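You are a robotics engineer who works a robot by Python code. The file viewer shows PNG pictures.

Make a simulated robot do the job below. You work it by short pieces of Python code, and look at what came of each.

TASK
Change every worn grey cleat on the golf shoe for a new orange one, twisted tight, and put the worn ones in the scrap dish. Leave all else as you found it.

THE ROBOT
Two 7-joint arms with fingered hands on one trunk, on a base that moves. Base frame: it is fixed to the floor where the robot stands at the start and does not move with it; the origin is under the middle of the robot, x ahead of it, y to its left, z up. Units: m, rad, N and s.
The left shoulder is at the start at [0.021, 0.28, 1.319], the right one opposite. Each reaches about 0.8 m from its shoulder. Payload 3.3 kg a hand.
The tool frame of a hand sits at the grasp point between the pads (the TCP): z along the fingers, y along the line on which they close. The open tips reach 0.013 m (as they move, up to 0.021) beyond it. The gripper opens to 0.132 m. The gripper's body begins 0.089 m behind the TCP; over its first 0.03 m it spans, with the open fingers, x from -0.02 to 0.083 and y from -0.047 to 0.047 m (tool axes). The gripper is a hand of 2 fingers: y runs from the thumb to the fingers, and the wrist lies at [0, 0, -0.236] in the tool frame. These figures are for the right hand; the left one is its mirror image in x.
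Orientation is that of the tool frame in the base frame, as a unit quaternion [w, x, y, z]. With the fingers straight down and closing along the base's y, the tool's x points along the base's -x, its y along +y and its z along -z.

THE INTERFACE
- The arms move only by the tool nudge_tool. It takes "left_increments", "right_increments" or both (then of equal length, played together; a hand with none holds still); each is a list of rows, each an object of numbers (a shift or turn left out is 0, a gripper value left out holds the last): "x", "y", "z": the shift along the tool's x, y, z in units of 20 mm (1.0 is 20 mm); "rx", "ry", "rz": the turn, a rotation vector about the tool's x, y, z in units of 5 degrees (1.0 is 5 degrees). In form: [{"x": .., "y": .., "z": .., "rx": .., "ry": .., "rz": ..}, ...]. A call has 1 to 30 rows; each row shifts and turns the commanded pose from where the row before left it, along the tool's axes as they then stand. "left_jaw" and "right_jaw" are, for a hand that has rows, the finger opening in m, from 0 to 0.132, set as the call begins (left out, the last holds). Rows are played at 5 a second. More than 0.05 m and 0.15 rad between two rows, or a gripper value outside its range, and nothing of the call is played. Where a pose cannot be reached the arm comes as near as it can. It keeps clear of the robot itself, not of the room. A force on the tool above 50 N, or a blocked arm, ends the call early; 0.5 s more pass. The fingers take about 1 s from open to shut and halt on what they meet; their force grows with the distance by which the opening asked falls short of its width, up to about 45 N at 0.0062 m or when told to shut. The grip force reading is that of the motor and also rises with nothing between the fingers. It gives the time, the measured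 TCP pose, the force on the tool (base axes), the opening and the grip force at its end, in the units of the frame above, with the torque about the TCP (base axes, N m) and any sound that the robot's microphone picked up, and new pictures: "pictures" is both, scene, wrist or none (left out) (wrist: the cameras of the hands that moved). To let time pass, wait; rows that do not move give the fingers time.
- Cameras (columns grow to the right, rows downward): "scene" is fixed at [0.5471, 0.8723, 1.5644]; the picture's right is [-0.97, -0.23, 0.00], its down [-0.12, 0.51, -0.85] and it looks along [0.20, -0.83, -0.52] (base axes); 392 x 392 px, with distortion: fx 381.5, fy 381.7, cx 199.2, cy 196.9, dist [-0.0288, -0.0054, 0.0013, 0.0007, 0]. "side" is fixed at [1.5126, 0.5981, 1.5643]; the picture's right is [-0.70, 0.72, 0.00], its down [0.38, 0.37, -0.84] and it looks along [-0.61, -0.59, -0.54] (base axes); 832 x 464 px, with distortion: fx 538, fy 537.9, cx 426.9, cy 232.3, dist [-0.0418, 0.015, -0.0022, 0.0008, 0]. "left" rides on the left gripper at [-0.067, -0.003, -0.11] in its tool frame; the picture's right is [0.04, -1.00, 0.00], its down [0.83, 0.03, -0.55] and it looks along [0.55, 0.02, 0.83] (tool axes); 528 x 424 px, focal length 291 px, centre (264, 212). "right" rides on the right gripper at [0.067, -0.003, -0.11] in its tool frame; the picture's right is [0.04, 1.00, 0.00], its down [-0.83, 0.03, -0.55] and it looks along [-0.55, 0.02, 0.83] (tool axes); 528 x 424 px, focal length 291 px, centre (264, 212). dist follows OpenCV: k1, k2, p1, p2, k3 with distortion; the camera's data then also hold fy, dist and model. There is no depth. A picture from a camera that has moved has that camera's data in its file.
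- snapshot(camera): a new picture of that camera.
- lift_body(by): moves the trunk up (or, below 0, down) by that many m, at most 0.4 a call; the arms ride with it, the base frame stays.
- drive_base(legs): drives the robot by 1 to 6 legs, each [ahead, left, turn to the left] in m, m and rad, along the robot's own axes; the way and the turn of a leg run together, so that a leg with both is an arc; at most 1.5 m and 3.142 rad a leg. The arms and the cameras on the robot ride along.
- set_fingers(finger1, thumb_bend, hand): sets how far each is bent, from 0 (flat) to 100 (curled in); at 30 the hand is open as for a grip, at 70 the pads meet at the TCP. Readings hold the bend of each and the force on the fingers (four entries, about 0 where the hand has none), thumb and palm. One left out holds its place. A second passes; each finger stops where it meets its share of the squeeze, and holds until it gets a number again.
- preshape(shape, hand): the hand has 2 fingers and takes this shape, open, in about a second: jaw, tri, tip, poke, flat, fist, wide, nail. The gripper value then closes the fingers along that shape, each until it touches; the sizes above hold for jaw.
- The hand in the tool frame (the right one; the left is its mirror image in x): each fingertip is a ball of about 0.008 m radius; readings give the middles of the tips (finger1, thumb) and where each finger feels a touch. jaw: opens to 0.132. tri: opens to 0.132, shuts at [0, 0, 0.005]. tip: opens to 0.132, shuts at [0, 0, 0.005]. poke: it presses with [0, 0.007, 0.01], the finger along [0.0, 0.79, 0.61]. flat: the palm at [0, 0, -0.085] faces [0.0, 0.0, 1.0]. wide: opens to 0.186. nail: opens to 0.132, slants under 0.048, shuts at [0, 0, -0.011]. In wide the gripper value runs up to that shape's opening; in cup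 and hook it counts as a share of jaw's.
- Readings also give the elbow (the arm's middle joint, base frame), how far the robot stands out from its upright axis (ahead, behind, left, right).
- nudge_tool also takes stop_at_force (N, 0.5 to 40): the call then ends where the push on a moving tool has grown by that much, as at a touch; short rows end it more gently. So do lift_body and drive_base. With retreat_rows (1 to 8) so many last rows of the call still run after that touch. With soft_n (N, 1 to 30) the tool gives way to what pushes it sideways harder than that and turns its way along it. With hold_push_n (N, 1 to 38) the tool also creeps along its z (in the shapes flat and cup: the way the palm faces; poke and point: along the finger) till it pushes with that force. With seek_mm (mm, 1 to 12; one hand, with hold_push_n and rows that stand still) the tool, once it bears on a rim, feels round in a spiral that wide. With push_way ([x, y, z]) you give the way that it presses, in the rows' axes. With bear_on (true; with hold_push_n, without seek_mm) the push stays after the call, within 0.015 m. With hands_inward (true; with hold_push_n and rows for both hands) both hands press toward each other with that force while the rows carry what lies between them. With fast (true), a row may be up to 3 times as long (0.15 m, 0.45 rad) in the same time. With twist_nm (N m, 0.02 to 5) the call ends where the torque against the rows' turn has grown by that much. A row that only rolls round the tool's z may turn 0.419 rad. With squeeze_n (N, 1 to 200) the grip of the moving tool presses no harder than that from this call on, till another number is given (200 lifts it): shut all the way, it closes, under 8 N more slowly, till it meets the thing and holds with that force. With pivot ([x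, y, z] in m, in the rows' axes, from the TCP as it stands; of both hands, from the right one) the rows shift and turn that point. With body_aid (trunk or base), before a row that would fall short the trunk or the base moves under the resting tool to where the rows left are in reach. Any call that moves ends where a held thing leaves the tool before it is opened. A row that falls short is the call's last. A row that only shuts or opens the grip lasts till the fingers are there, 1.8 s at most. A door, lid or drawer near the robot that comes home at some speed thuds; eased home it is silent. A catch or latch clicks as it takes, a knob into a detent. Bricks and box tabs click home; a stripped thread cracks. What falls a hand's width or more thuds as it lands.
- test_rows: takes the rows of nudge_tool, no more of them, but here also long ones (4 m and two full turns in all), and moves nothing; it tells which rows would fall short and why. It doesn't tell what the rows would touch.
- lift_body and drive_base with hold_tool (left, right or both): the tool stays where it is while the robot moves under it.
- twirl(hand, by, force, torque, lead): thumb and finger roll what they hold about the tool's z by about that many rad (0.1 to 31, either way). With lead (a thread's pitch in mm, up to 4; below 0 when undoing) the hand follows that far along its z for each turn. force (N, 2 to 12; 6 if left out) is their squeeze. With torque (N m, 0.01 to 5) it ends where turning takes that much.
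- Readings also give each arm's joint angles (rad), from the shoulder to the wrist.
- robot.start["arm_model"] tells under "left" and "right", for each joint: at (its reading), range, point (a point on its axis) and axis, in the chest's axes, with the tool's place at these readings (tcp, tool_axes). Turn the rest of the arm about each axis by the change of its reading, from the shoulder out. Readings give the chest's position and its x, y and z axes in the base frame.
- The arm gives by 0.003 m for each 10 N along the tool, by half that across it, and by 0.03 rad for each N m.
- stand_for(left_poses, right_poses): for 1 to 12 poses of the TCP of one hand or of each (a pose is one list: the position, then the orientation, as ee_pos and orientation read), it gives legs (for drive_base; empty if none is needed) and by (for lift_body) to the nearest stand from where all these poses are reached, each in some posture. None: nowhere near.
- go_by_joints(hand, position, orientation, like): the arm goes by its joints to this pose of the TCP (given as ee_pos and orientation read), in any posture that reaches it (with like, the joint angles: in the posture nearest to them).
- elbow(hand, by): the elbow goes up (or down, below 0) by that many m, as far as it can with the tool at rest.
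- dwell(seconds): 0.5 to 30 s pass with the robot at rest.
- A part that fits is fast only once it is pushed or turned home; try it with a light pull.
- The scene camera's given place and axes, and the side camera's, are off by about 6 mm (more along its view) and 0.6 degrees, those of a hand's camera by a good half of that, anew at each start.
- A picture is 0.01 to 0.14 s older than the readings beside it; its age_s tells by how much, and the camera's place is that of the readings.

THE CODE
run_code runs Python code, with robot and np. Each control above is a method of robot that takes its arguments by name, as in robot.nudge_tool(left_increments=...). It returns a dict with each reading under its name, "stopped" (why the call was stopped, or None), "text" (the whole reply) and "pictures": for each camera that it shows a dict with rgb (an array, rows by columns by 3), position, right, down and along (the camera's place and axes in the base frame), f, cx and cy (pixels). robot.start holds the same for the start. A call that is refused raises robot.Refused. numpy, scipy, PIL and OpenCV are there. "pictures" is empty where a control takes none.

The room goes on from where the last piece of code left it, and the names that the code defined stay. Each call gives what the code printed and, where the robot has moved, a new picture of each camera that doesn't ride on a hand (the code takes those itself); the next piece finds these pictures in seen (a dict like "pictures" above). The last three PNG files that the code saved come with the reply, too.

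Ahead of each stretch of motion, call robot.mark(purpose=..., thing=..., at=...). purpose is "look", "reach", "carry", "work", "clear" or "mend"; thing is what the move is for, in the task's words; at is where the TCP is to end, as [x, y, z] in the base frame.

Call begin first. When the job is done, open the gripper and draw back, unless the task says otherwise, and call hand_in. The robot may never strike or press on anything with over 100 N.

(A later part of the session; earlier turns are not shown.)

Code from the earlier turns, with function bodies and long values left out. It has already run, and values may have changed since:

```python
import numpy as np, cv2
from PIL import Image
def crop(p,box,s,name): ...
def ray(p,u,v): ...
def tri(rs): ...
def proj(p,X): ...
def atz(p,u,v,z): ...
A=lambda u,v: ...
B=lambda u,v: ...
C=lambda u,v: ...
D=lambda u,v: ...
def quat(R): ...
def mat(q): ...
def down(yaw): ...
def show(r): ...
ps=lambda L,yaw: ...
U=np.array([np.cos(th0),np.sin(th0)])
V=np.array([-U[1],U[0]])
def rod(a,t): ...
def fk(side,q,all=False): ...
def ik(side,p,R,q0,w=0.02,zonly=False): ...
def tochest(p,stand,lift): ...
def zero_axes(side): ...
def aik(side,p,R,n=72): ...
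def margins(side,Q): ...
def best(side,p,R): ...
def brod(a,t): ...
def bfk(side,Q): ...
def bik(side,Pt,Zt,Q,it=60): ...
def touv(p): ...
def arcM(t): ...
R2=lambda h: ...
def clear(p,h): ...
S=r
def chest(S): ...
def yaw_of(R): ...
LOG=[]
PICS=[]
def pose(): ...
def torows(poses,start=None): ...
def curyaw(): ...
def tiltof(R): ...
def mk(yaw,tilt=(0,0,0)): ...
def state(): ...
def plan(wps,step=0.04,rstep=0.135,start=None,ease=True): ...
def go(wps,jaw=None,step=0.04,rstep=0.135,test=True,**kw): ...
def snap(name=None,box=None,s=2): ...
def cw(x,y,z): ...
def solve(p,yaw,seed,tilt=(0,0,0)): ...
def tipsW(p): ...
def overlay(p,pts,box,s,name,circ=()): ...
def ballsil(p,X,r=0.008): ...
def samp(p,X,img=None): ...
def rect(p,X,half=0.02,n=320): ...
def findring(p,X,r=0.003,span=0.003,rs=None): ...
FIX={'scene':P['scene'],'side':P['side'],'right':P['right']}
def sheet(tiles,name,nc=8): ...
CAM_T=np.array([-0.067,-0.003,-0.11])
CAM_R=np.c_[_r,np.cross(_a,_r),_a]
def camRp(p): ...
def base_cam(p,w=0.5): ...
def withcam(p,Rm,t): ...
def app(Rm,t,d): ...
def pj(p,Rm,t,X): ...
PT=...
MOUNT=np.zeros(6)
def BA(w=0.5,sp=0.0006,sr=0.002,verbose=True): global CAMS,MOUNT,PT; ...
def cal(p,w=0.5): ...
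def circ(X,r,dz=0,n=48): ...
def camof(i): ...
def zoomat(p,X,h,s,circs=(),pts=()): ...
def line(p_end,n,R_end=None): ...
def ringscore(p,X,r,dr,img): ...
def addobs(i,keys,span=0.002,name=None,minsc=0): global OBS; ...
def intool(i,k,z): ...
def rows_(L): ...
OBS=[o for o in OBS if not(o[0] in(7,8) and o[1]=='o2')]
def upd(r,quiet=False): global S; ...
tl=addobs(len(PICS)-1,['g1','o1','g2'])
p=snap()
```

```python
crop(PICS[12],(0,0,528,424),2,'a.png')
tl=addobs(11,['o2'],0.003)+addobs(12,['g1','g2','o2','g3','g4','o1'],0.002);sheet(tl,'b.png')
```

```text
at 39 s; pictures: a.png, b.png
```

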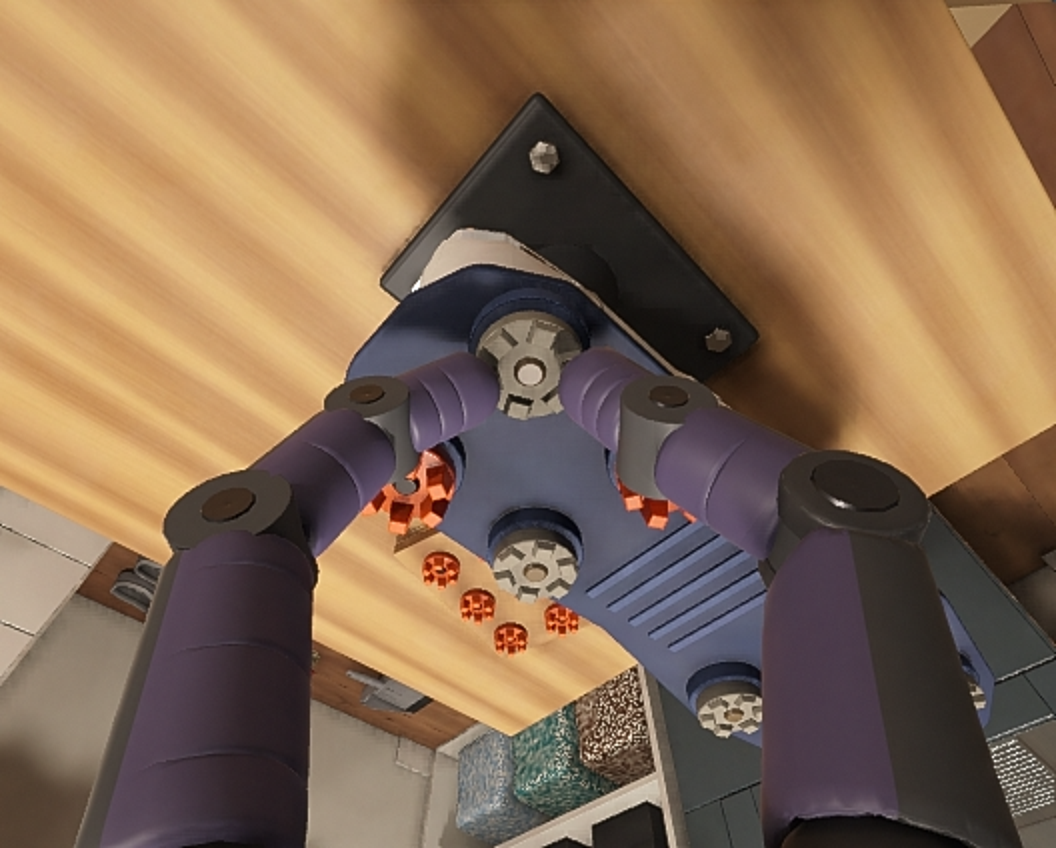

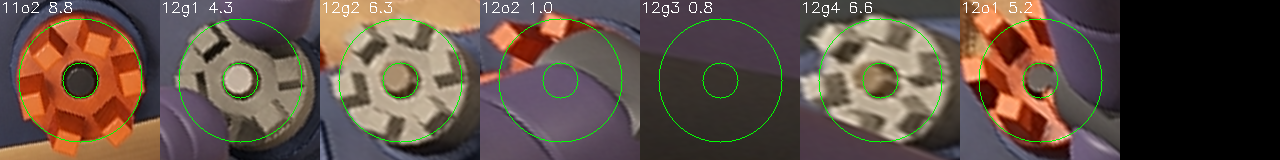

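```python
tl=addobs(12,['n3','n4','n5','n6'],0.003);sheet(tl,'b.png')
g1obs={o[0]:o for o in OBS if o[1]=='g1' and not isinstance(o[0],str)}
OBS=[o for o in OBS if not(o[0]==12 and o[1] in('o2','g3','g1','o1')) and not(o[0]==11 and o[1]=='g1')]
BA()
def height_on_axis(p,uv,X):
    o,r=ray(p,*uv);t=((X[:2]-o[:2])@r[:2])/(r[:2]@r[:2]);Y=o+t*r;return Y[2],np.linalg.norm(Y[:2]-X[:2])
for i in(5,6,8,9,10,11,12): print(i,np.round(height_on_axis(camof(i),g1obs[i][2:4],PT['g1']),4))
p=camof(12);X=PT['g1']
Image.fromarray(np.hstack([zoomat(p,X,40,8,[circ(X,0.015,-0.0065),circ(X,0.015,-0.0125),circ(X,0.013,-0.005)]),zoomat(camof(9),X,40,8,[circ(X,0.015,-0.0065),circ(X,0.015,-0.0125),circ(X,0.013,-0.005)])])).save('a.png')
```

```text
cost 28.7 n 197 mount [-0.0033  0.0052 -0.0039 -0.001   0.0009  0.0042] sd [0.0019 0.0024 0.0031 0.0004 0.0004 0.0008]
 cam scene [ 3.4 -4.2  3.2 -1.9 -0.7 -2.5] rms 0.22 15
 cam side [-5.3  2.7  2.1 -1.4 -0.3 -3.4] rms 0.32 15
 cam right [-1.5  2.2  0.2 -0.6  0.2 -2.8] rms 0.28 15
 cam 0 [-0.8  0.2 -0.8  0.2  0.9  0.2] rms 0.19 4
 cam 1 [-0.1 -0.3  0.2  0.2  0.2 -0.2] rms 0.13 11
 cam 2 [-0.4  0.5 -0.7 -0.5  0.1  0.5] rms 0.34 7
 cam 3 [-0.7 -0.7  1.4 -0.4 -0.   0.3] rms 0.2 6
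 cam 4 [ 0.6  0.9 -0.2  0.6 -0.6 -0.4] rms 0.12 4
 cam 5 [ 0.2 -0.4 -0.3 -0.3  0.1 -0.2] rms 0.17 4
 cam 6 [ 0.6  0.  -0.4 -0.2 -0.1  0.2] rms 0.13 4
 cam 7 [ 0.6 -0.9  0.3 -0.5 -0.4 -0.1] rms 0.08 3
 cam 8 [-0.7  0.2  0.5  0.3  0.5  0.5] rms 0.09 3
 cam 9 [-0.1  0.3 -0.2  0.1  0.1 -0.1] rms 0.06 3
 cam 10 [-0.6 -0.1  0.3  0.2  0.6 -0.2] rms 0.08 3
 cam 11 [-0.6 -0.2 -0.6 -0.3  0.4  0.3] rms 0.09 2
 cam 12 [-0.  -1.  -0.  -0.6  0.3 -0.1] rms 0.19 6
  g6 [ 0.5798 -0.1443  0.9793] [1.5 1.2 0.8]
  g5 [ 0.6258 -0.1626  0.9794] [1.  0.9 0.8]
  g3 [ 0.677  -0.1531  0.9793] [0.9 0.7 0.8]
  g4 [ 0.6637 -0.0946  0.9791] [1.1 0.7 0.8]
  g2 [ 0.7697 -0.0755  0.9792] [0.5 0.4 0.7]
  g1 [ 0.8284 -0.1125  0.979 ] [0.3 0.4 0.7]
  n3 [0.5683 0.0309 0.8227] [1.4 1.1 1.3]
  n6 [0.5696 0.0759 0.8227] [1.5 1.3 1.3]
  n2 [0.6135 0.0291 0.8226] [1.2 0.9 1.3]
  n5 [0.6153 0.0739 0.8226] [1.3 1.  1.3]
  n1 [0.6585 0.0271 0.8226] [1.  0.9 1.3]
  n4 [0.6599 0.072  0.8226] [1.2 1.  1.3]
  o1 [ 0.8177 -0.0656  0.9792] [0.3 0.4 0.7]
  o2 [ 0.781  -0.1241  0.9796] [0.4 0.4 0.7]
  o3 [ 0.6143 -0.1078  0.9794] [1.4 1.2 0.8]
5 [0.9788 0.    ]
6 [0.979 0.   ]
8 [0.9791 0.    ]
9 [9.79e-01 1.00e-04]
10 [0.9789 0.    ]
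11 [9.796e-01 1.000e-04]
12 [9.816e-01 1.000e-04]
at 39 s; pictures: b.png, a.png
```

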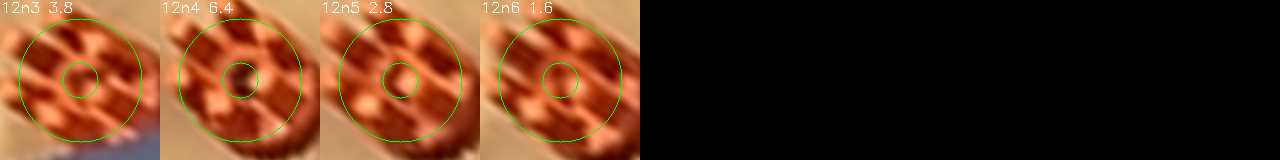

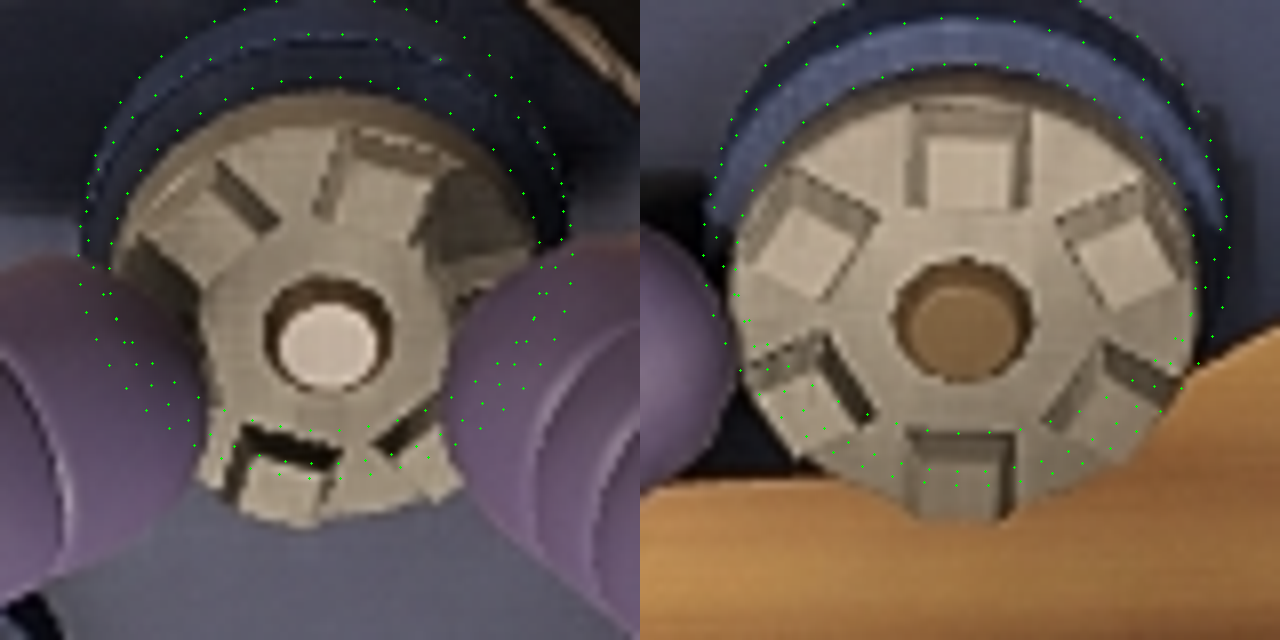

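```python
OBS=[o for o in OBS if not(o[0]==12 and o[1][0]=='n')]
robot.mark(purpose='mend',thing='worn grey cleat at the heel: take it by the rim again',at=[0.8284,-0.1125,0.984])
p,R=pose();ps_=[(p,R)]*2+line([0.8284,-0.1125,0.9838],3,down(328))
upd(robot.nudge_tool(left_increments=torows(ps_),left_jaw=0.036))
p=snap();crop(p,(160,110,370,270),5,'a.png')
def hubtool(p,z,guess=None,span=0.004):
    pc=withcam(p,*app(p['R']@CAM_R,p['tcp']+p['R']@CAM_T,MOUNT))
    g=np.r_[p['tcp'][:2],z] if guess is None else np.r_[guess[:2],z]
    X,sc=findring(pc,g,0.0036,span);return X,p['R'].T@(X-p['tcp']),sc
print(hubtool(p,0.981))
```

```text
t 40.9 pos [ 0.8292 -0.1122  0.9818] yaw 328.4 z [-0.003 -0.003 -1.   ] F [0.3, 0.6, 0.0] M [0.02, 0.01, 0.0] open 0.036 grip 0.1 q [ 0.33  1.84 -0.73  2.18 -1.11 -0.01  2.69] chest [0.8387, -0.6575, 1.3172]
pic 13
(array([ 0.82867084, -0.11271538,  0.981     ]), array([ 0.00018028, -0.00071264,  0.00080329]), np.float64(5.563446942284879))
at 41 s; pictures: scene, side, a.png
```

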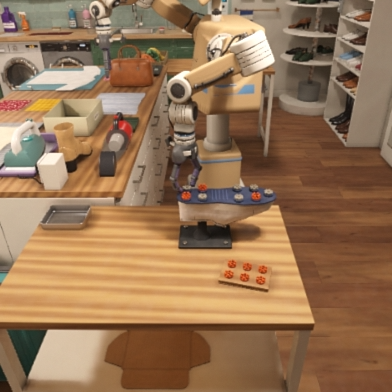

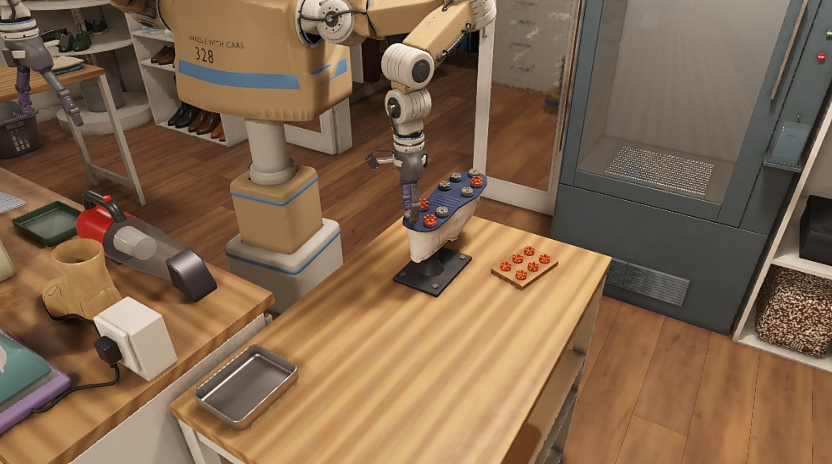

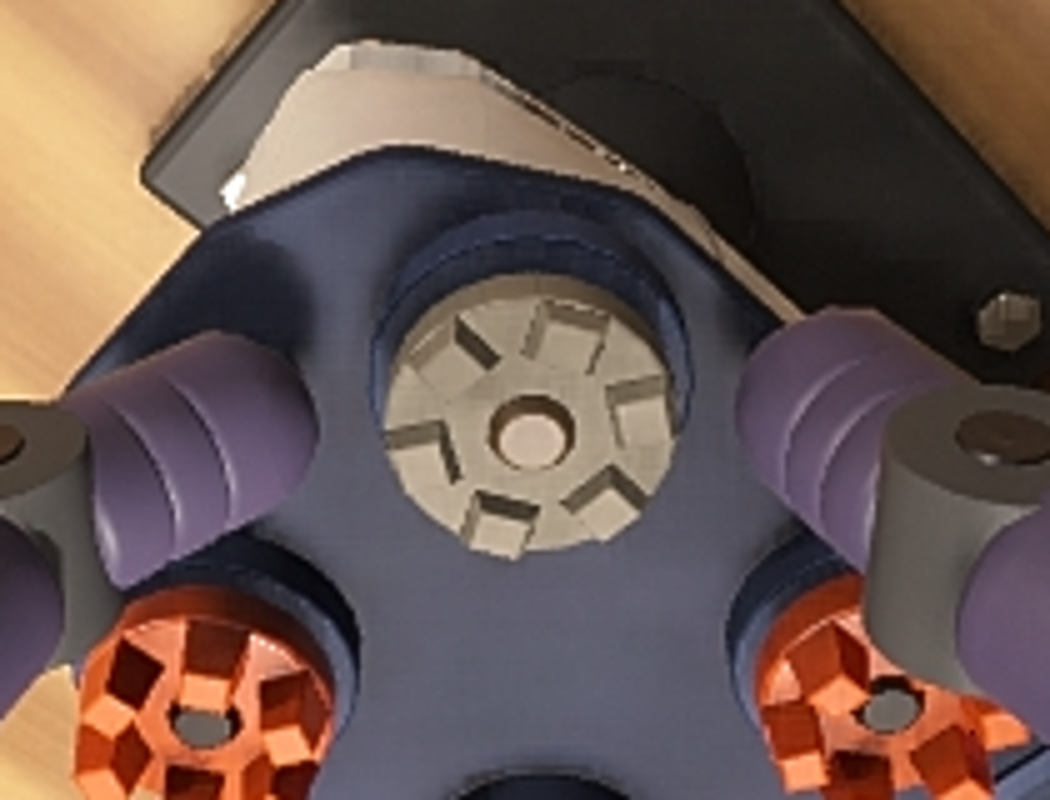

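```python
upd(robot.nudge_tool(left_increments=rows_([(0,0,-0.0025,0),(0,0,0,0),(0,0,0,0),(0,0,0,0),(0,0,0,0)]),left_jaw=0.0,squeeze_n=10))
p=snap();print(hubtool(p,0.981));a=zoomat(p,p['tcp'],60,5)
robot.mark(purpose='carry',thing='worn grey cleat: lift it out',at=[0.8284,-0.1125,1.01])
upd(robot.nudge_tool(left_increments=rows_([(0,0,-0.001,0)]*4),stop_at_force=3))
p=snap();Image.fromarray(np.hstack([a,zoomat(p,p['tcp'],60,5)])).save('a.png')
```

```text
t 42.3 pos [ 0.8283 -0.1133  0.9871] yaw 328.3 z [-0.003 -0.003 -1.   ] F [-0.8, -0.9, 1.6] M [0.02, 0.04, -0.01] open 0.0192 grip 9.8 q [ 0.34  1.85 -0.73  2.19 -1.11  0.    2.69] chest [0.8372, -0.6571, 1.3171]
   touch [[0.0006, 0.0129, 0.0071], [0.0, -0.0123, 0.0075]] tips [[0.0001, 0.0178, 0.0049], [0.0002, -0.017, 0.0054]] ff 8.1 9.5
pic 14
(array([ 0.82768758, -0.11281234,  0.981     ]), array([0.0007722 , 0.00012009, 0.00610018]), np.float64(4.634561623847925))
t 43.8 pos [ 0.8281 -0.1116  0.9919] yaw 328.3 z [-0.002 -0.001 -1.   ] F [0.9, 0.1, 4.4] M [-0.03, 0.02, -0.01] open 0.0172 grip 4.5 q [ 0.34  1.86 -0.72  2.19 -1.12  0.02  2.69] chest [0.8376, -0.657, 1.3171]
   touch [[0.0017, 0.012, 0.0114], [-0.0011, -0.0127, 0.0119]] tips [[0.0005, 0.0142, 0.0045], [-0.0001, -0.0119, 0.0031]] ff 2.3 6.0
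   > stopped in row 4 (left hand): the force on the tool changed by as much as was asked; the commanded pose now lies on the row's line, as far along as the tool got
pic 15
at 44 s; pictures: scene, side, a.png
```

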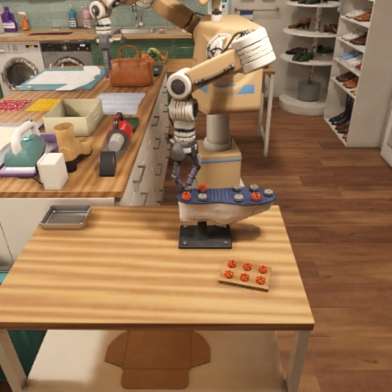

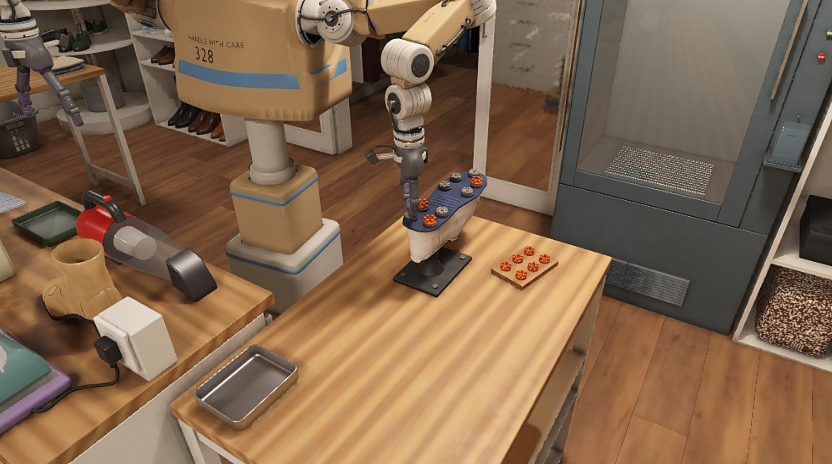

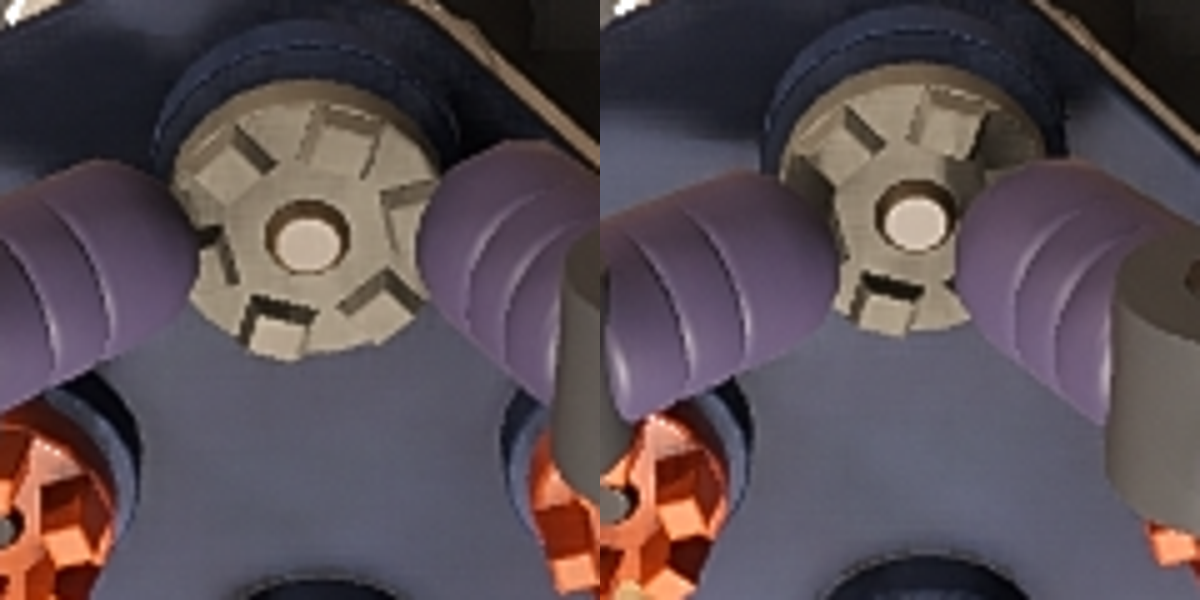

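```python
for L in LOG[4:]:
    c0,Rc=chest(L);p,R=fk('left',np.array(L['left_joint angles']));pw=Rc@p+c0
    print(L['time_s'],np.round(L['left_ee_pos'],4),'fk',pw.round(4),'chestframe z',p[2].round(4),L['chest position'][2],L['left_force'])
tl=[]
for i in(13,14,15): tl+=addobs(i,['g2','g4'],0.002)
tl+=addobs(13,['o1','o2'],0.002)
sheet(tl,'b.png')
for i in range(4,16):
    p=PICS[i];Rm,t=camRp(p);print(i,p['tcp'].round(4),'from cam pose',(t-Rm@CAM_R.T@CAM_T).round(4))
```

```text
18.5 [ 0.8282 -0.114   0.9904] fk [ 0.8234 -0.1139  0.9914] chestframe z -0.3236 1.3175 [0.4, 0.1, -0.3]
21.0 [ 0.8305 -0.1126  0.9786] fk [ 0.8254 -0.1131  0.9805] chestframe z -0.3345 1.3175 [-0.2, 0.4, 1.0]
21.7 [ 0.8284 -0.1116  0.9823] fk [ 0.8237 -0.1124  0.9848] chestframe z -0.3302 1.3175 [0.3, -0.3, 0.6]
23.1 [ 0.8287 -0.1114  0.9828] fk [ 0.8245 -0.1123  0.9852] chestframe z -0.3299 1.3175 [0.0, -0.7, 1.3]
24.4 [ 0.8286 -0.1079  0.9855] fk [ 0.8243 -0.1101  0.9884] chestframe z -0.3281 1.3193 [-3.8, 5.1, 4.5]
26.5 [ 0.828  -0.1066  0.9857] fk [ 0.825  -0.1101  0.9867] chestframe z -0.328 1.3172 [0.4, 0.1, -0.2]
27.6 [ 0.8304 -0.1132  0.9834] fk [ 0.8276 -0.1164  0.9845] chestframe z -0.3303 1.3172 [2.1, 0.2, 1.4]
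28.8 [ 0.8279 -0.111   0.9835] fk [ 0.824  -0.1138  0.9853] chestframe z -0.3294 1.3172 [-1.3, -0.7, -0.6]
30.0 [ 0.8275 -0.1126  0.9852] fk [ 0.8245 -0.1156  0.9865] chestframe z -0.3283 1.3172 [-2.0, 0.0, 0.0]
38.9 [ 0.8283 -0.113   0.9919] fk [ 0.8258 -0.1155  0.9937] chestframe z -0.321 1.3172 [1.4, 2.0, 1.7]
40.9 [ 0.8292 -0.1122  0.9818] fk [ 0.8262 -0.1149  0.9843] chestframe z -0.3304 1.3172 [0.3, 0.6, 0.0]
42.3 [ 0.8283 -0.1133  0.9871] fk [ 0.8239 -0.1149  0.9873] chestframe z -0.3275 1.3171 [-0.8, -0.9, 1.6]
43.8 [ 0.8281 -0.1116  0.9919] fk [ 0.825  -0.1141  0.9929] chestframe z -0.3219 1.3171 [0.9, 0.1, 4.4]
4 [ 0.8282 -0.114   0.9904] from cam pose [ 0.8275 -0.1127  0.9894]
5 [ 0.8305 -0.1126  0.9786] from cam pose [ 0.8302 -0.1119  0.9792]
6 [ 0.8287 -0.1114  0.9828] from cam pose [ 0.8306 -0.1112  0.9854]
7 [ 0.8286 -0.1079  0.9855] from cam pose [ 0.8295 -0.109   0.9853]
8 [ 0.828  -0.1066  0.9857] from cam pose [ 0.8276 -0.1068  0.9861]
9 [ 0.8304 -0.1132  0.9834] from cam pose [ 0.8301 -0.1135  0.9828]
10 [ 0.8279 -0.111   0.9835] from cam pose [ 0.8262 -0.111   0.9827]
11 [ 0.8275 -0.1126  0.9852] from cam pose [ 0.8283 -0.1125  0.9854]
12 [ 0.8283 -0.113   0.9919] from cam pose [ 0.8289 -0.1139  0.9925]
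13 [ 0.8292 -0.1122  0.9818] from cam pose [ 0.8297 -0.1123  0.9842]
14 [ 0.8283 -0.1133  0.9871] from cam pose [ 0.8289 -0.1141  0.9856]
15 [ 0.8281 -0.1116  0.9919] from cam pose [ 0.8293 -0.1125  0.9928]
at 44 s; pictures: b.png
```

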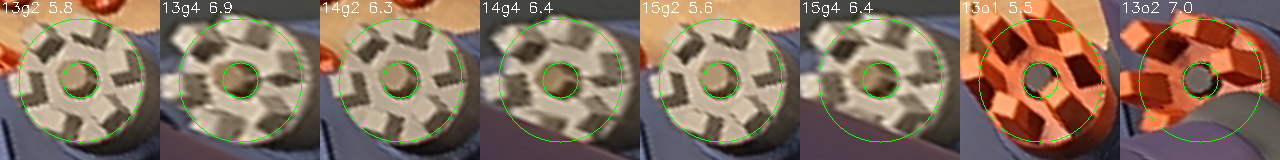

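```python
FKOFF=np.array([0.0033,0.0026,-0.0015])
def est(pic=None):
    "fused TCP position: reading, hand-camera pose, joint readings"
    global FKOFF
    p,R=pose();pic=pic or snap();Rm,t=camRp(pic);pc=t-Rm@CAM_R.T@CAM_T
    c0,Rc=chest(S);pf=Rc@fk('left',np.array(S['left_joint angles']))[0]+c0
    return p,pc,pf
def fuse(pic=None,usefk=True):
    global S
    p,pc,pf=est(pic);m=(p+pc+pf+FKOFF)/3 if usefk else (p+pc)/2
    print('   fused',m.round(4),'read',((p-m)*1e3).round(1),'cam',((pc-m)*1e3).round(1),'fk',((pf+FKOFF-m)*1e3).round(1))
    S['left_ee_pos']=m;return m
robot.mark(purpose='mend',thing='worn grey cleat at the heel: wind the wrist back and pinch again',at=[0.8284,-0.1125,0.984])
fuse(PICS[-1])
rows=rows_([(0,0,-0.001,0),(0,0,-0.001,0),(0,0,0,12)]+[(0,0,0,22.4)]*11+[(0,0,0,12)])
upd(robot.nudge_tool(left_increments=rows,left_jaw=0.035))
fuse();X=PT['g1']
upd(robot.nudge_tool(left_increments=torows(line([X[0],X[1],0.9838],2,down(58)))))
fuse();p=PICS[-1];tl=addobs(len(PICS)-1,['g2','o1','o2'],0.002);print(hubtool(p,0.981));crop(p,(160,110,370,270),5,'a.png')
```

```text
fused [ 0.8286 -0.1118  0.992 ] read [-0.5  0.2 -0.1] cam [ 0.7 -0.6  0.7] fk [-0.3  0.4 -0.6]
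t 48.5 pos [ 0.8289 -0.1126  0.9914] yaw 57.4 z [ 0.001 -0.002 -1.   ] F [1.6, -0.5, -0.2] M [0.0, 0.02, -0.05] open 0.034 grip 0.1 q [ 0.13  1.96 -0.63  2.21 -0.95  0.04 -2.01] chest [0.8376, -0.6566, 1.3171]
pic 16
   fused [ 0.8285 -0.1124  0.992 ] read [ 0.4 -0.2 -0.6] cam [-0.4 -0.8  0.4] fk [0.  0.9 0.2]
t 49.2 pos [ 0.8279 -0.1119  0.9839] yaw 58.1 z [-0.005  0.004 -1.   ] F [-0.3, 0.0, 0.0] M [-0.02, 0.02, 0.0] open 0.034 grip 0.0 q [ 0.1   1.93 -0.62  2.2  -0.96  0.01 -2.  ] chest [0.8376, -0.6564, 1.3181]
pic 17
   fused [ 0.8287 -0.1114  0.9842] read [-0.8 -0.5 -0.3] cam [0.9 0.3 0.1] fk [-0.1  0.3  0.2]
(array([ 0.82662295, -0.11245116,  0.981     ]), array([0.00114678, 0.00077395, 0.00290354]), np.float64(3.9407452038080653))
at 49 s; pictures: scene, side, a.png
```

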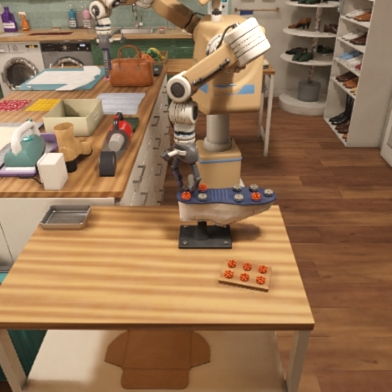

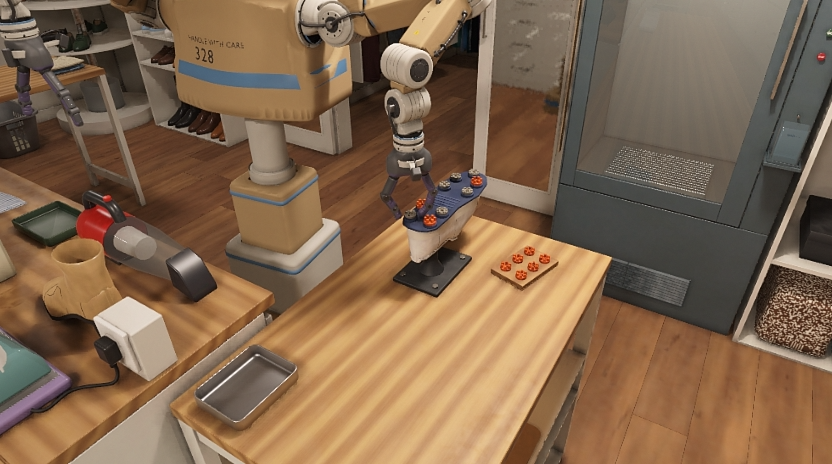

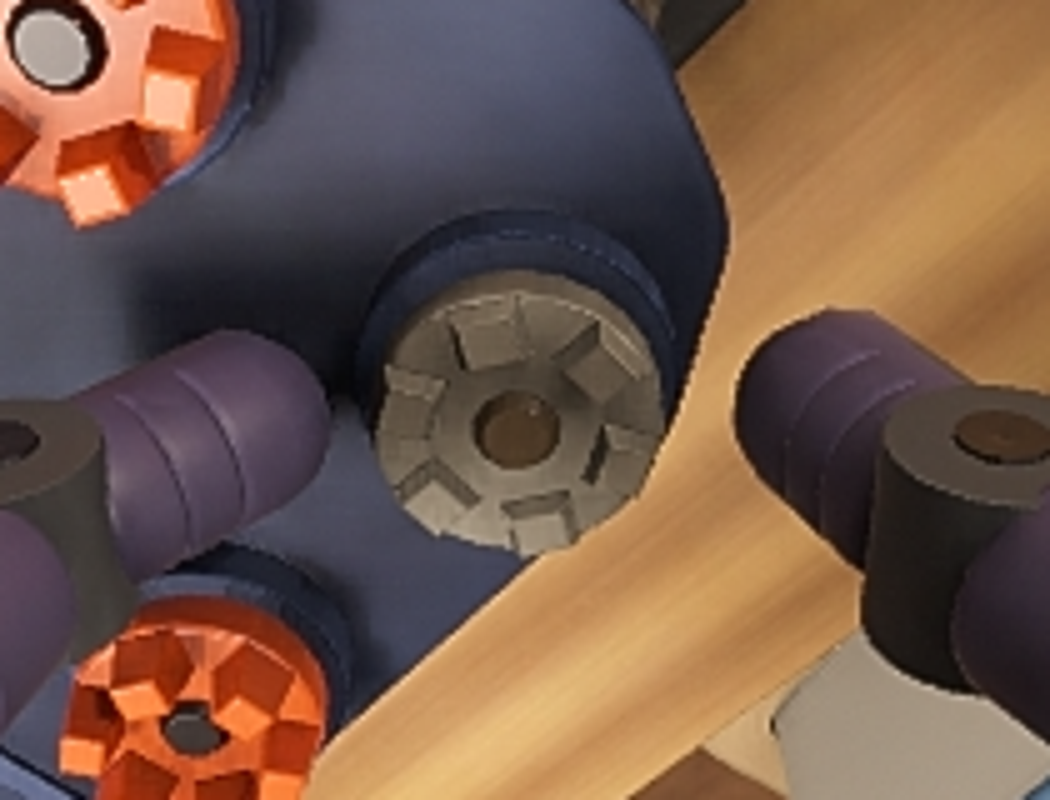

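```python
upd(robot.nudge_tool(left_increments=rows_([(0.0008,0.001,0,0),(0,0,0,0),(0,0,0,0),(0,0,0,0)]),left_jaw=0.0,squeeze_n=10))
fuse();p=PICS[-1];a=zoomat(p,p['tcp'],60,5);print(hubtool(p,0.9808))
robot.mark(purpose='work',thing='worn grey cleat at the heel: unscrew it',at=[0.8284,-0.1125,0.986])
ym=np.mean([t[1] for t in S['left_fingertips']])
upd(robot.nudge_tool(left_increments=rows_([(0,0,-0.0001,-9)]+[(0,0,-0.00014,-18)]*14+[(0,0,-0.0001,-9)]),pivot=[0,float(ym),0]))
fuse();p=PICS[-1];Image.fromarray(np.hstack([a,zoomat(p,p['tcp'],60,5)])).save('a.png')
```

```text
t 50.3 pos [ 0.827  -0.1133  0.9837] yaw 58.1 z [-0.005  0.004 -1.   ] F [0.7, -0.3, 0.2] M [-0.02, 0.0, 0.02] open 0.021 grip 9.5 q [ 0.11  1.94 -0.63  2.2  -0.95  0.   -2.  ] chest [0.8376, -0.6564, 1.3181]
   touch [[-0.0002, 0.0122, 0.0045], [-0.0005, -0.013, 0.0045]] tips [[0.0002, 0.0182, 0.0052], [0.0001, -0.0195, 0.0056]] ff 7.4 8.2
pic 18
   fused [ 0.8274 -0.1125  0.9842] read [-0.4 -0.8 -0.5] cam [ 1.4 -0.8  0.5] fk [-1.   1.5 -0. ]
(array([ 0.82764802, -0.11326697,  0.9808    ]), array([-0.00036754, -0.00055042,  0.00289706]), np.float64(3.526299628713586))
t 54.1 pos [ 0.8276 -0.1136  0.9853] yaw 328.2 z [-0.002  0.001 -1.   ] F [-1.2, 1.4, -0.1] M [0.01, -0.02, 0.0] open 0.0203 grip 9.5 q [ 0.34  1.85 -0.74  2.19 -1.11 -0.01  2.69] chest [0.8374, -0.6564, 1.3181]
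   touch [[0.0004, 0.0135, 0.0045], [0.0, -0.0129, 0.005]] tips [[0.0002, 0.0182, 0.0052], [-0.0003, -0.0171, 0.0056]] ff 9.7 9.5
pic 19
   fused [ 0.8281 -0.1127  0.9853] read [-0.5 -0.9  0. ] cam [ 1.5  0.3 -0.8] fk [-1.   0.6  0.8]
at 54 s; pictures: scene, side, a.png
```

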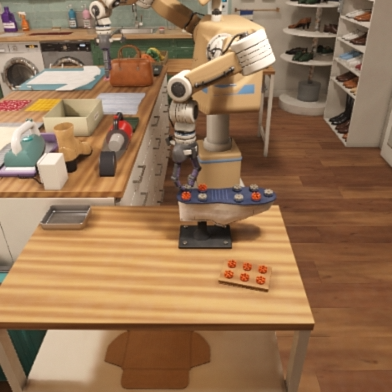

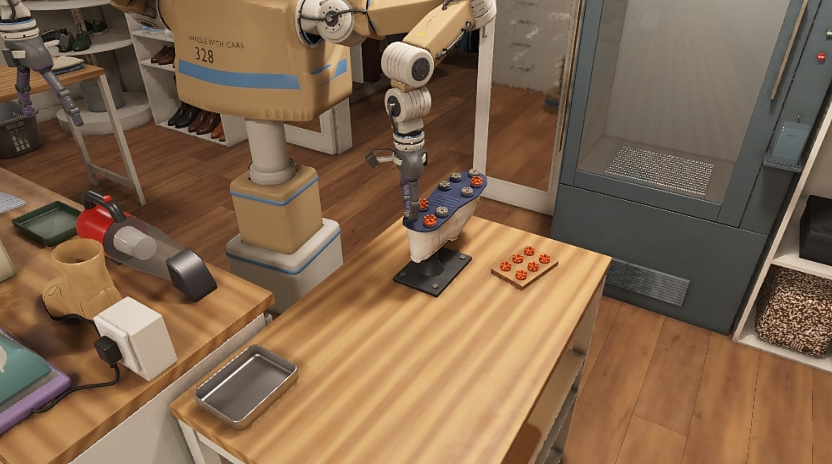

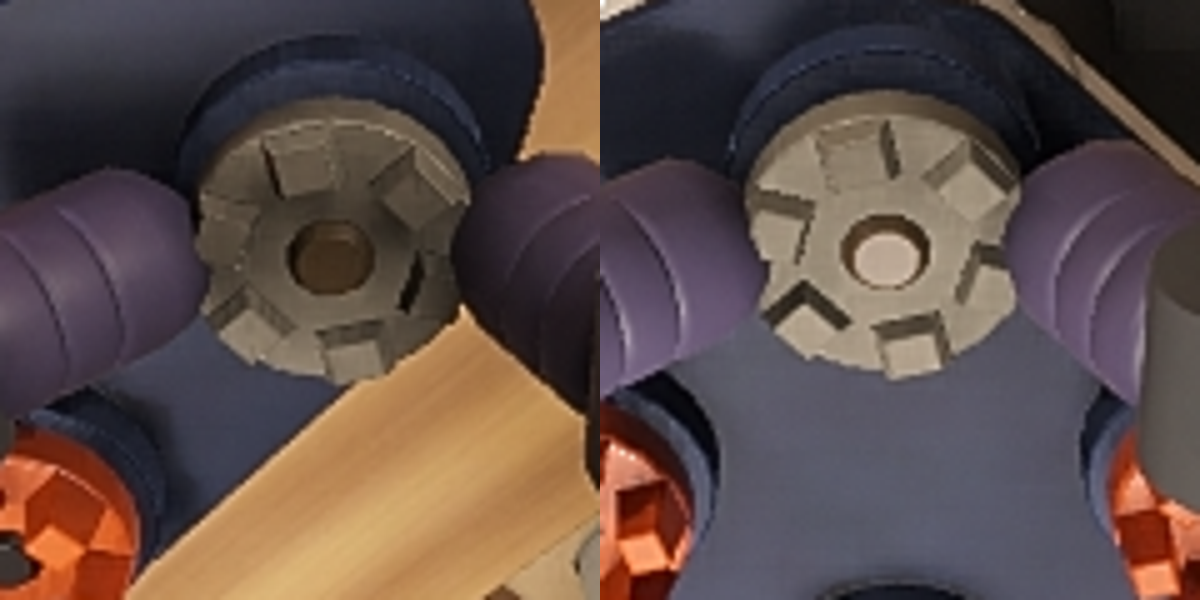

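```python
robot.mark(purpose='carry',thing='worn grey cleat: lift it out',at=[0.8284,-0.1125,1.0])
upd(robot.nudge_tool(left_increments=rows_([(0,0,-0.0007,0)]*4),stop_at_force=3))
fuse();p=PICS[-1];a=zoomat(p,p['tcp'],60,5);Image.fromarray(a).save('a.png')
```

```text
t 55.1 pos [ 0.8292 -0.1127  0.9885] yaw 328.2 z [ 0.  0. -1.] F [0.5, 0.0, -0.7] M [0.03, -0.02, 0.02] open 0.0203 grip 10.2 q [ 0.35  1.85 -0.73  2.2  -1.11 -0.    2.69] chest [0.8375, -0.6565, 1.3181]
   touch [[0.0002, 0.013, 0.0052], [-0.0006, -0.0126, 0.005]] tips [[0.0002, 0.0182, 0.0052], [-0.0003, -0.0171, 0.0056]] ff 9.6 9.6
pic 20
   fused [ 0.8288 -0.1121  0.9883] read [ 0.4 -0.6  0.2] cam [ 0.6 -0.1 -0.8] fk [-1.   0.7  0.5]
at 55 s; pictures: scene, side, a.png
```

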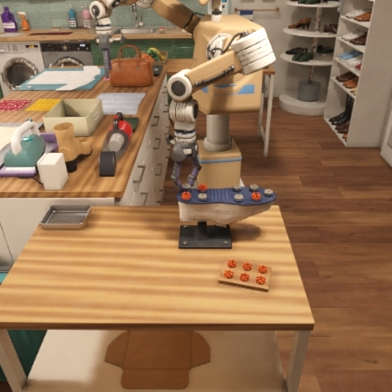

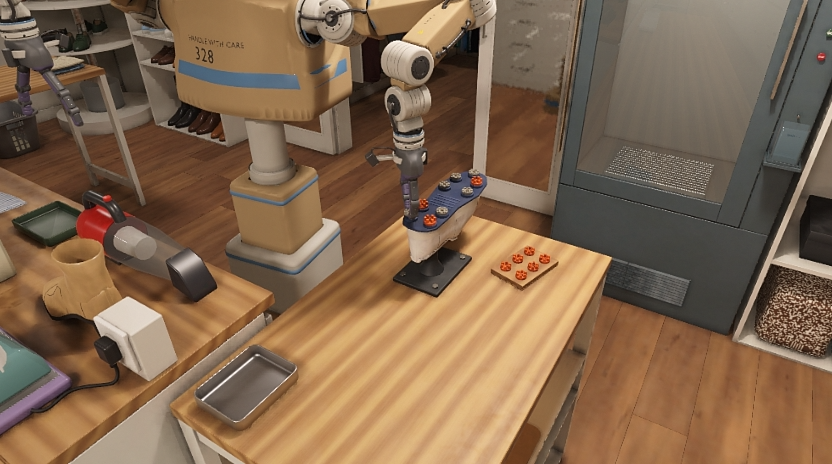

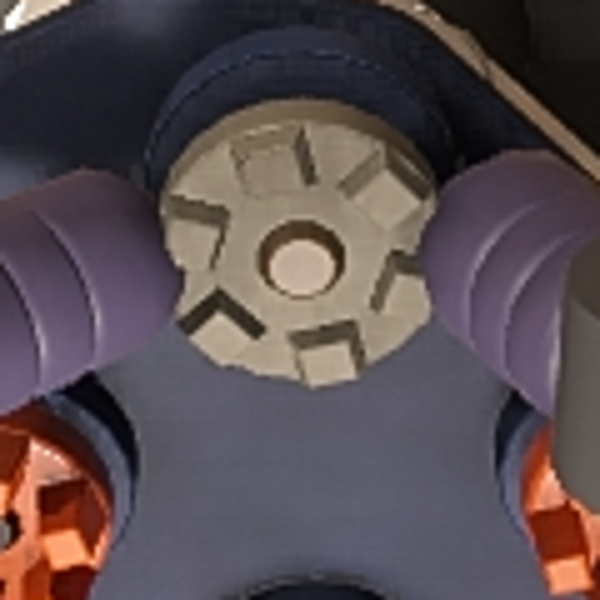

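```python
def fx(p,box=(205,125,325,245),s=5,gain=1.0): 
    return np.array(Image.fromarray(np.clip(p['rgb']*gain,0,255).astype(np.uint8)).crop(box).resize(((box[2]-box[0])*s,(box[3]-box[1])*s),Image.BICUBIC))
Image.fromarray(np.hstack([fx(PICS[i],(215,130,315,260),5,1.6) for i in(14,19,20)])).save('a.png')
```

```text
at 55 s; pictures: a.png
```

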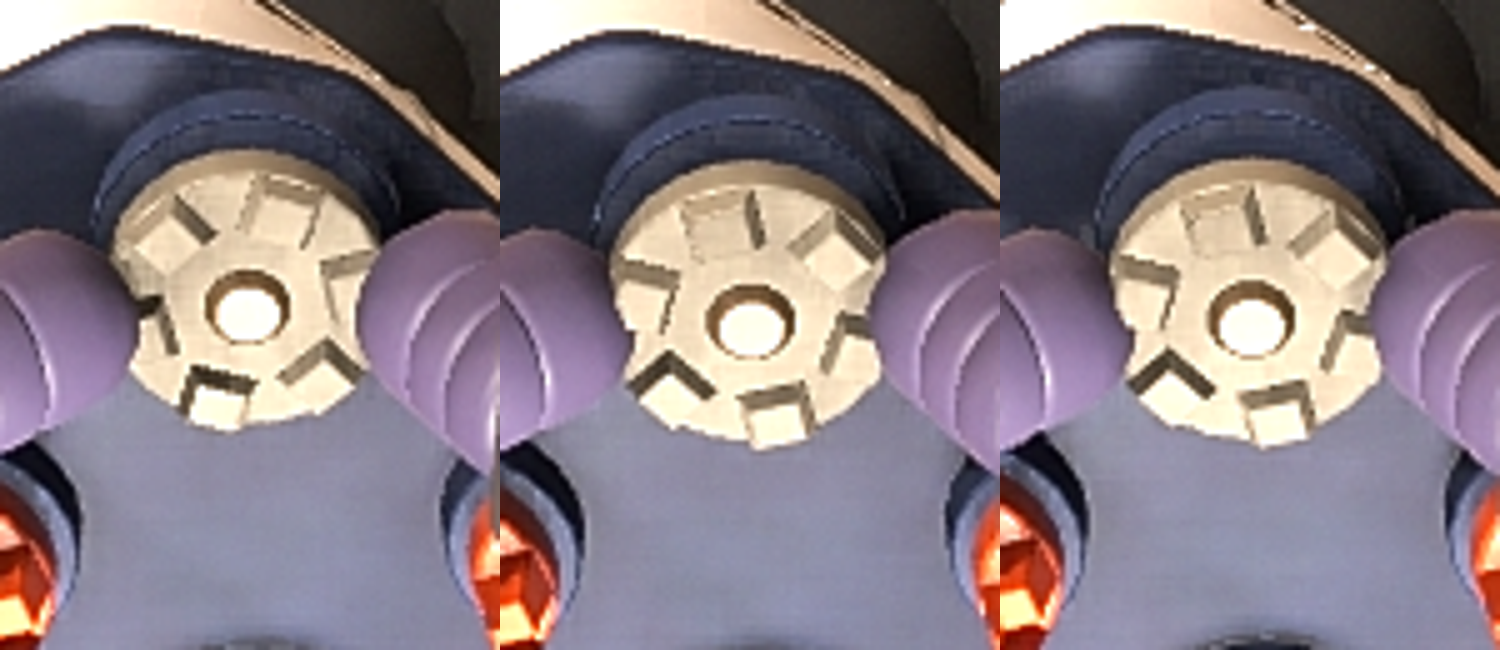

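```python
upd(robot.nudge_tool(left_increments=rows_([(0,0,-0.002,0),(0,0,-0.003,0)]+[(0,0,-0.005,0)]*5),stop_at_force=4))
fuse();p=PICS[-1];crop(p,(130,60,400,280),4,'a.png')
for k in('d1','d2','d3','d4'): pass
cs,cd=withcam(FIX['scene'],*CAMS['scene']),withcam(FIX['side'],*CAMS['side'])
DD=[]
for k,(a,b) in {'d1':((112,432),(985,515)),'d2':((532,434),(1288,242)),'d3':((606,256),(1083,122)),'d4':((207,258),(772,368))}.items():
    X,e=tri([ray(cs,*C(*a)),ray(cd,*D(*b))]);DD.append(X);print(k,X.round(4),np.round(e,4))
print(np.mean(DD,0))
X,e=tri([ray(cs,314,323),ray(cd,612,257)]);print('table corner',X.round(4),e)
X,e=tri([ray(cs,*C(235,315)),ray(cd,*D(810,403))]);print('dish floor corner',X.round(4),e)
```

```text
t 56.9 pos [ 0.8276 -0.1123  1.018 ] yaw 328.2 z [ 0.  0. -1.] F [0.5, 1.0, 0.5] M [0.02, -0.01, 0.0] open 0.0203 grip 10.3 q [ 0.38  1.92 -0.68  2.23 -1.16  0.09  2.71] chest [0.8374, -0.6566, 1.3181]
   touch [[0.0001, 0.0128, 0.0052], [-0.0006, -0.0135, 0.0042]] tips [[0.0002, 0.0182, 0.0052], [-0.0003, -0.0171, 0.0056]] ff 9.5 9.6
pic 21
   fused [ 0.8274 -0.1118  1.0184] read [ 0.2 -0.5 -0.4] cam [ 0.7 -0.2  0.1] fk [-0.9  0.7  0.3]
d1 [ 1.3232 -0.027   0.8225] [0.0008 0.0008]
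d2 [ 1.1814 -0.0571  0.8228] [0.0015 0.0015]
d3 [ 1.2044 -0.1585  0.8291] [0.0004 0.0004]
d4 [ 1.3466 -0.1271  0.8294] [0.0014 0.0014]
[ 1.26390325 -0.09242512  0.82595441]
table corner [0.4239 0.1795 0.802 ] [np.float64(0.0006548495809305291), np.float64(0.0006548495809305238)]
dish floor corner [ 1.3392 -0.1251  0.8068] [np.float64(0.001153787721636859), np.float64(0.001153787721636639)]
at 57 s; pictures: scene, side, a.png
```

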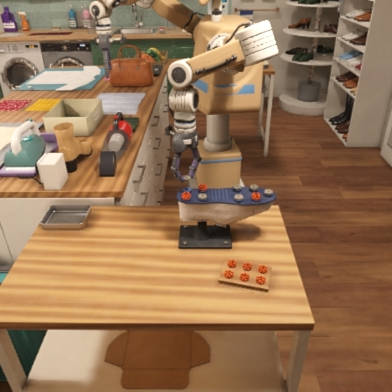

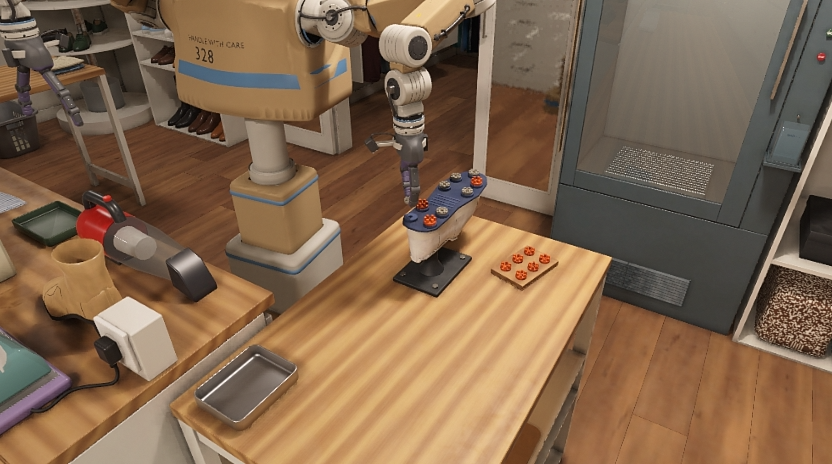

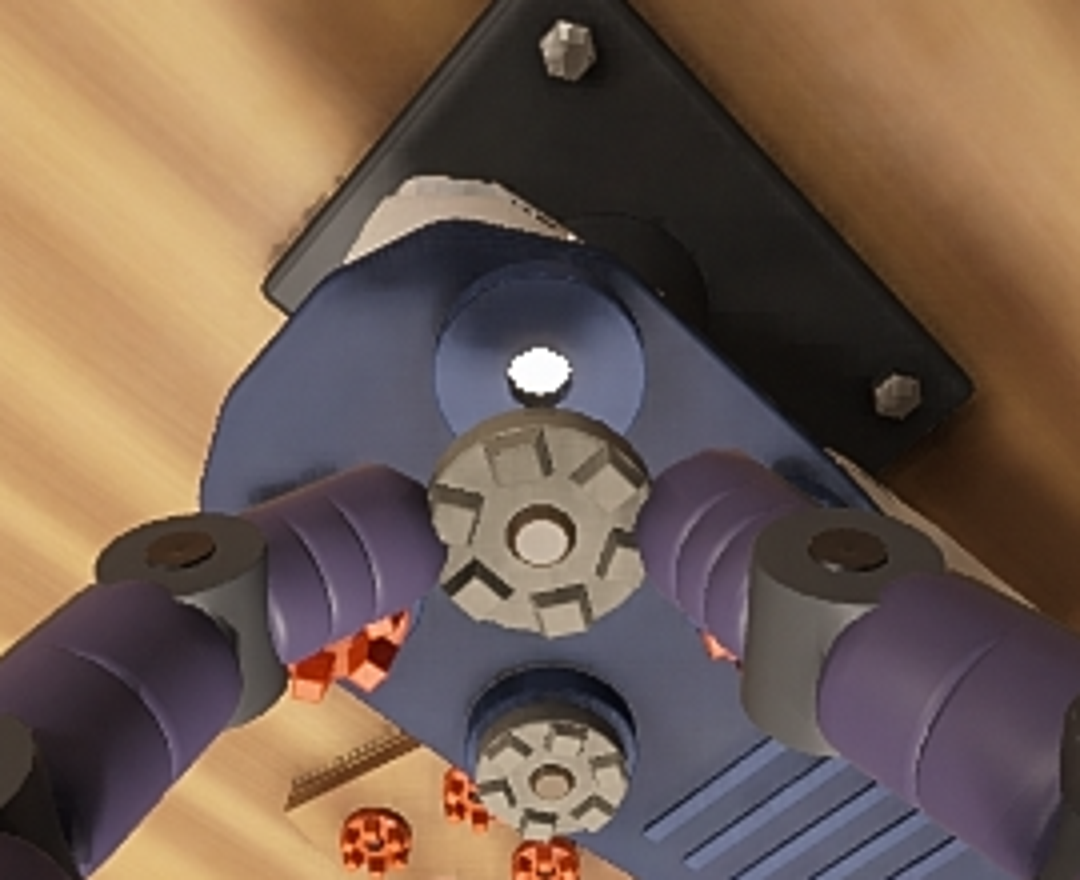

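```python
DC=np.mean(DD,0);SH=np.array([0.748,-0.395])
def tiltv(xy,deg):
    d=np.array(xy[:2])-SH;d/=np.linalg.norm(d);a=np.cross([0,0,-1.],[d[0],d[1],0]);return list(np.radians(deg)*a[:2])
def dishpt(du,dv,z=0.84): xy=DC[:2]+du*U+dv*V;return [xy[0],xy[1],z]
def trial(wps,start=None):
    ps=plan(wps,step=0.075,rstep=0.5,ease=False,start=start);rows=torows(ps)
    t=robot.test_rows(left_increments=rows)['text'];print(len(rows),t.split('\n')[0])
for du,dv,tl_ in[(0.025,-0.018,40),(0.025,0.018,45),(-0.005,0.018,38),(-0.04,0.018,30),(-0.04,-0.018,28)]:
    d=dishpt(du,dv);q,e,m=solve(d,210,[1.2,0.6,-1.6,0.6,-0.8,0.3,0],tiltv(d,tl_)+[0]);print(du,dv,np.linalg.norm(d[:2]-SH).round(3),q.round(2),round(e,4),round(m,2))
    w=[[0.93,-0.10,1.02,295],[d[0]-0.07,d[1]-0.01,0.93,220]+tiltv(d,tl_*0.8),d+[210]+tiltv(d,tl_)]
    trial(w)
w+= [[d[0]-0.06,d[1]+0.0,0.92,210]+tiltv(d,22),[0.95,0.03,0.96,180],[0.72,0.05,0.90,140],[0.66,0.027,0.83,135]]
trial(w)
```

```text
0.025 -0.018 0.617 [ 1.01  0.37 -1.42  0.57 -0.36 -0.31  0.06] 0.0 0.53
8 left hand would fall short: row 6, 7, 8 (row 6: joint 1, 2 at its end (1 is at the shoulder); short by 0.05 m and 0.209 rad; another posture of the arm reaches the last pose; with body_aid the robot looks for a place from which the rows are in reach)
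0.025 0.018 0.627 [ 0.95  0.4  -1.4   0.54 -0.23 -0.3  -0.03] 0.0 0.51
7 left hand would fall short: row 5, 6, 7 (row 5: joint 1, 2 at its end (1 is at the shoulder); short by 0.029 m and 0.14 rad; another posture of the arm reaches the last pose; with body_aid the robot looks for a place from which the rows are in reach)
-0.005 0.018 0.599 [ 1.    0.51 -1.45  0.75 -0.42 -0.38  0.1 ] 0.0 0.72
7 left hand would fall short: row 5, 6, 7 (row 5: joint 1, 2 at its end (1 is at the shoulder); short by 0.018 m and 0.087 rad; another posture of the arm reaches the last pose; with body_aid the robot looks for a place from which the rows are in reach)
-0.04 0.018 0.566 [ 1.07  0.58 -1.51  0.86 -0.62 -0.37  0.25] 0.0 0.83
7 left hand would fall short: row 5, 6, 7 (row 5: joint 1, 2 at its end (1 is at the shoulder); short by 0.008 m and 0.035 rad; another posture of the arm reaches the last pose; with body_aid the robot looks for a place from which the rows are in reach)
-0.04 -0.018 0.555 [ 1.09  0.54 -1.53  0.9  -0.67 -0.38  0.33] 0.0 0.79
7 left hand would fall short: row 5, 6, 7 (row 5: joint 1, 2 at its end (1 is at the shoulder); short by 0.012 m and 0.052 rad; another posture of the arm reaches the last pose; with body_aid the robot looks for a place from which the rows are in reach)
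16 left hand would fall short: row 5, 6, 7, 8, 9 (row 5: joint 1, 2 at its end (1 is at the shoulder); short by 0.046 m and 0.175 rad; another posture of the arm reaches the last pose; with body_aid the robot looks for a place from which the rows are in reach)
at 57 s; pictures: scene, side
```

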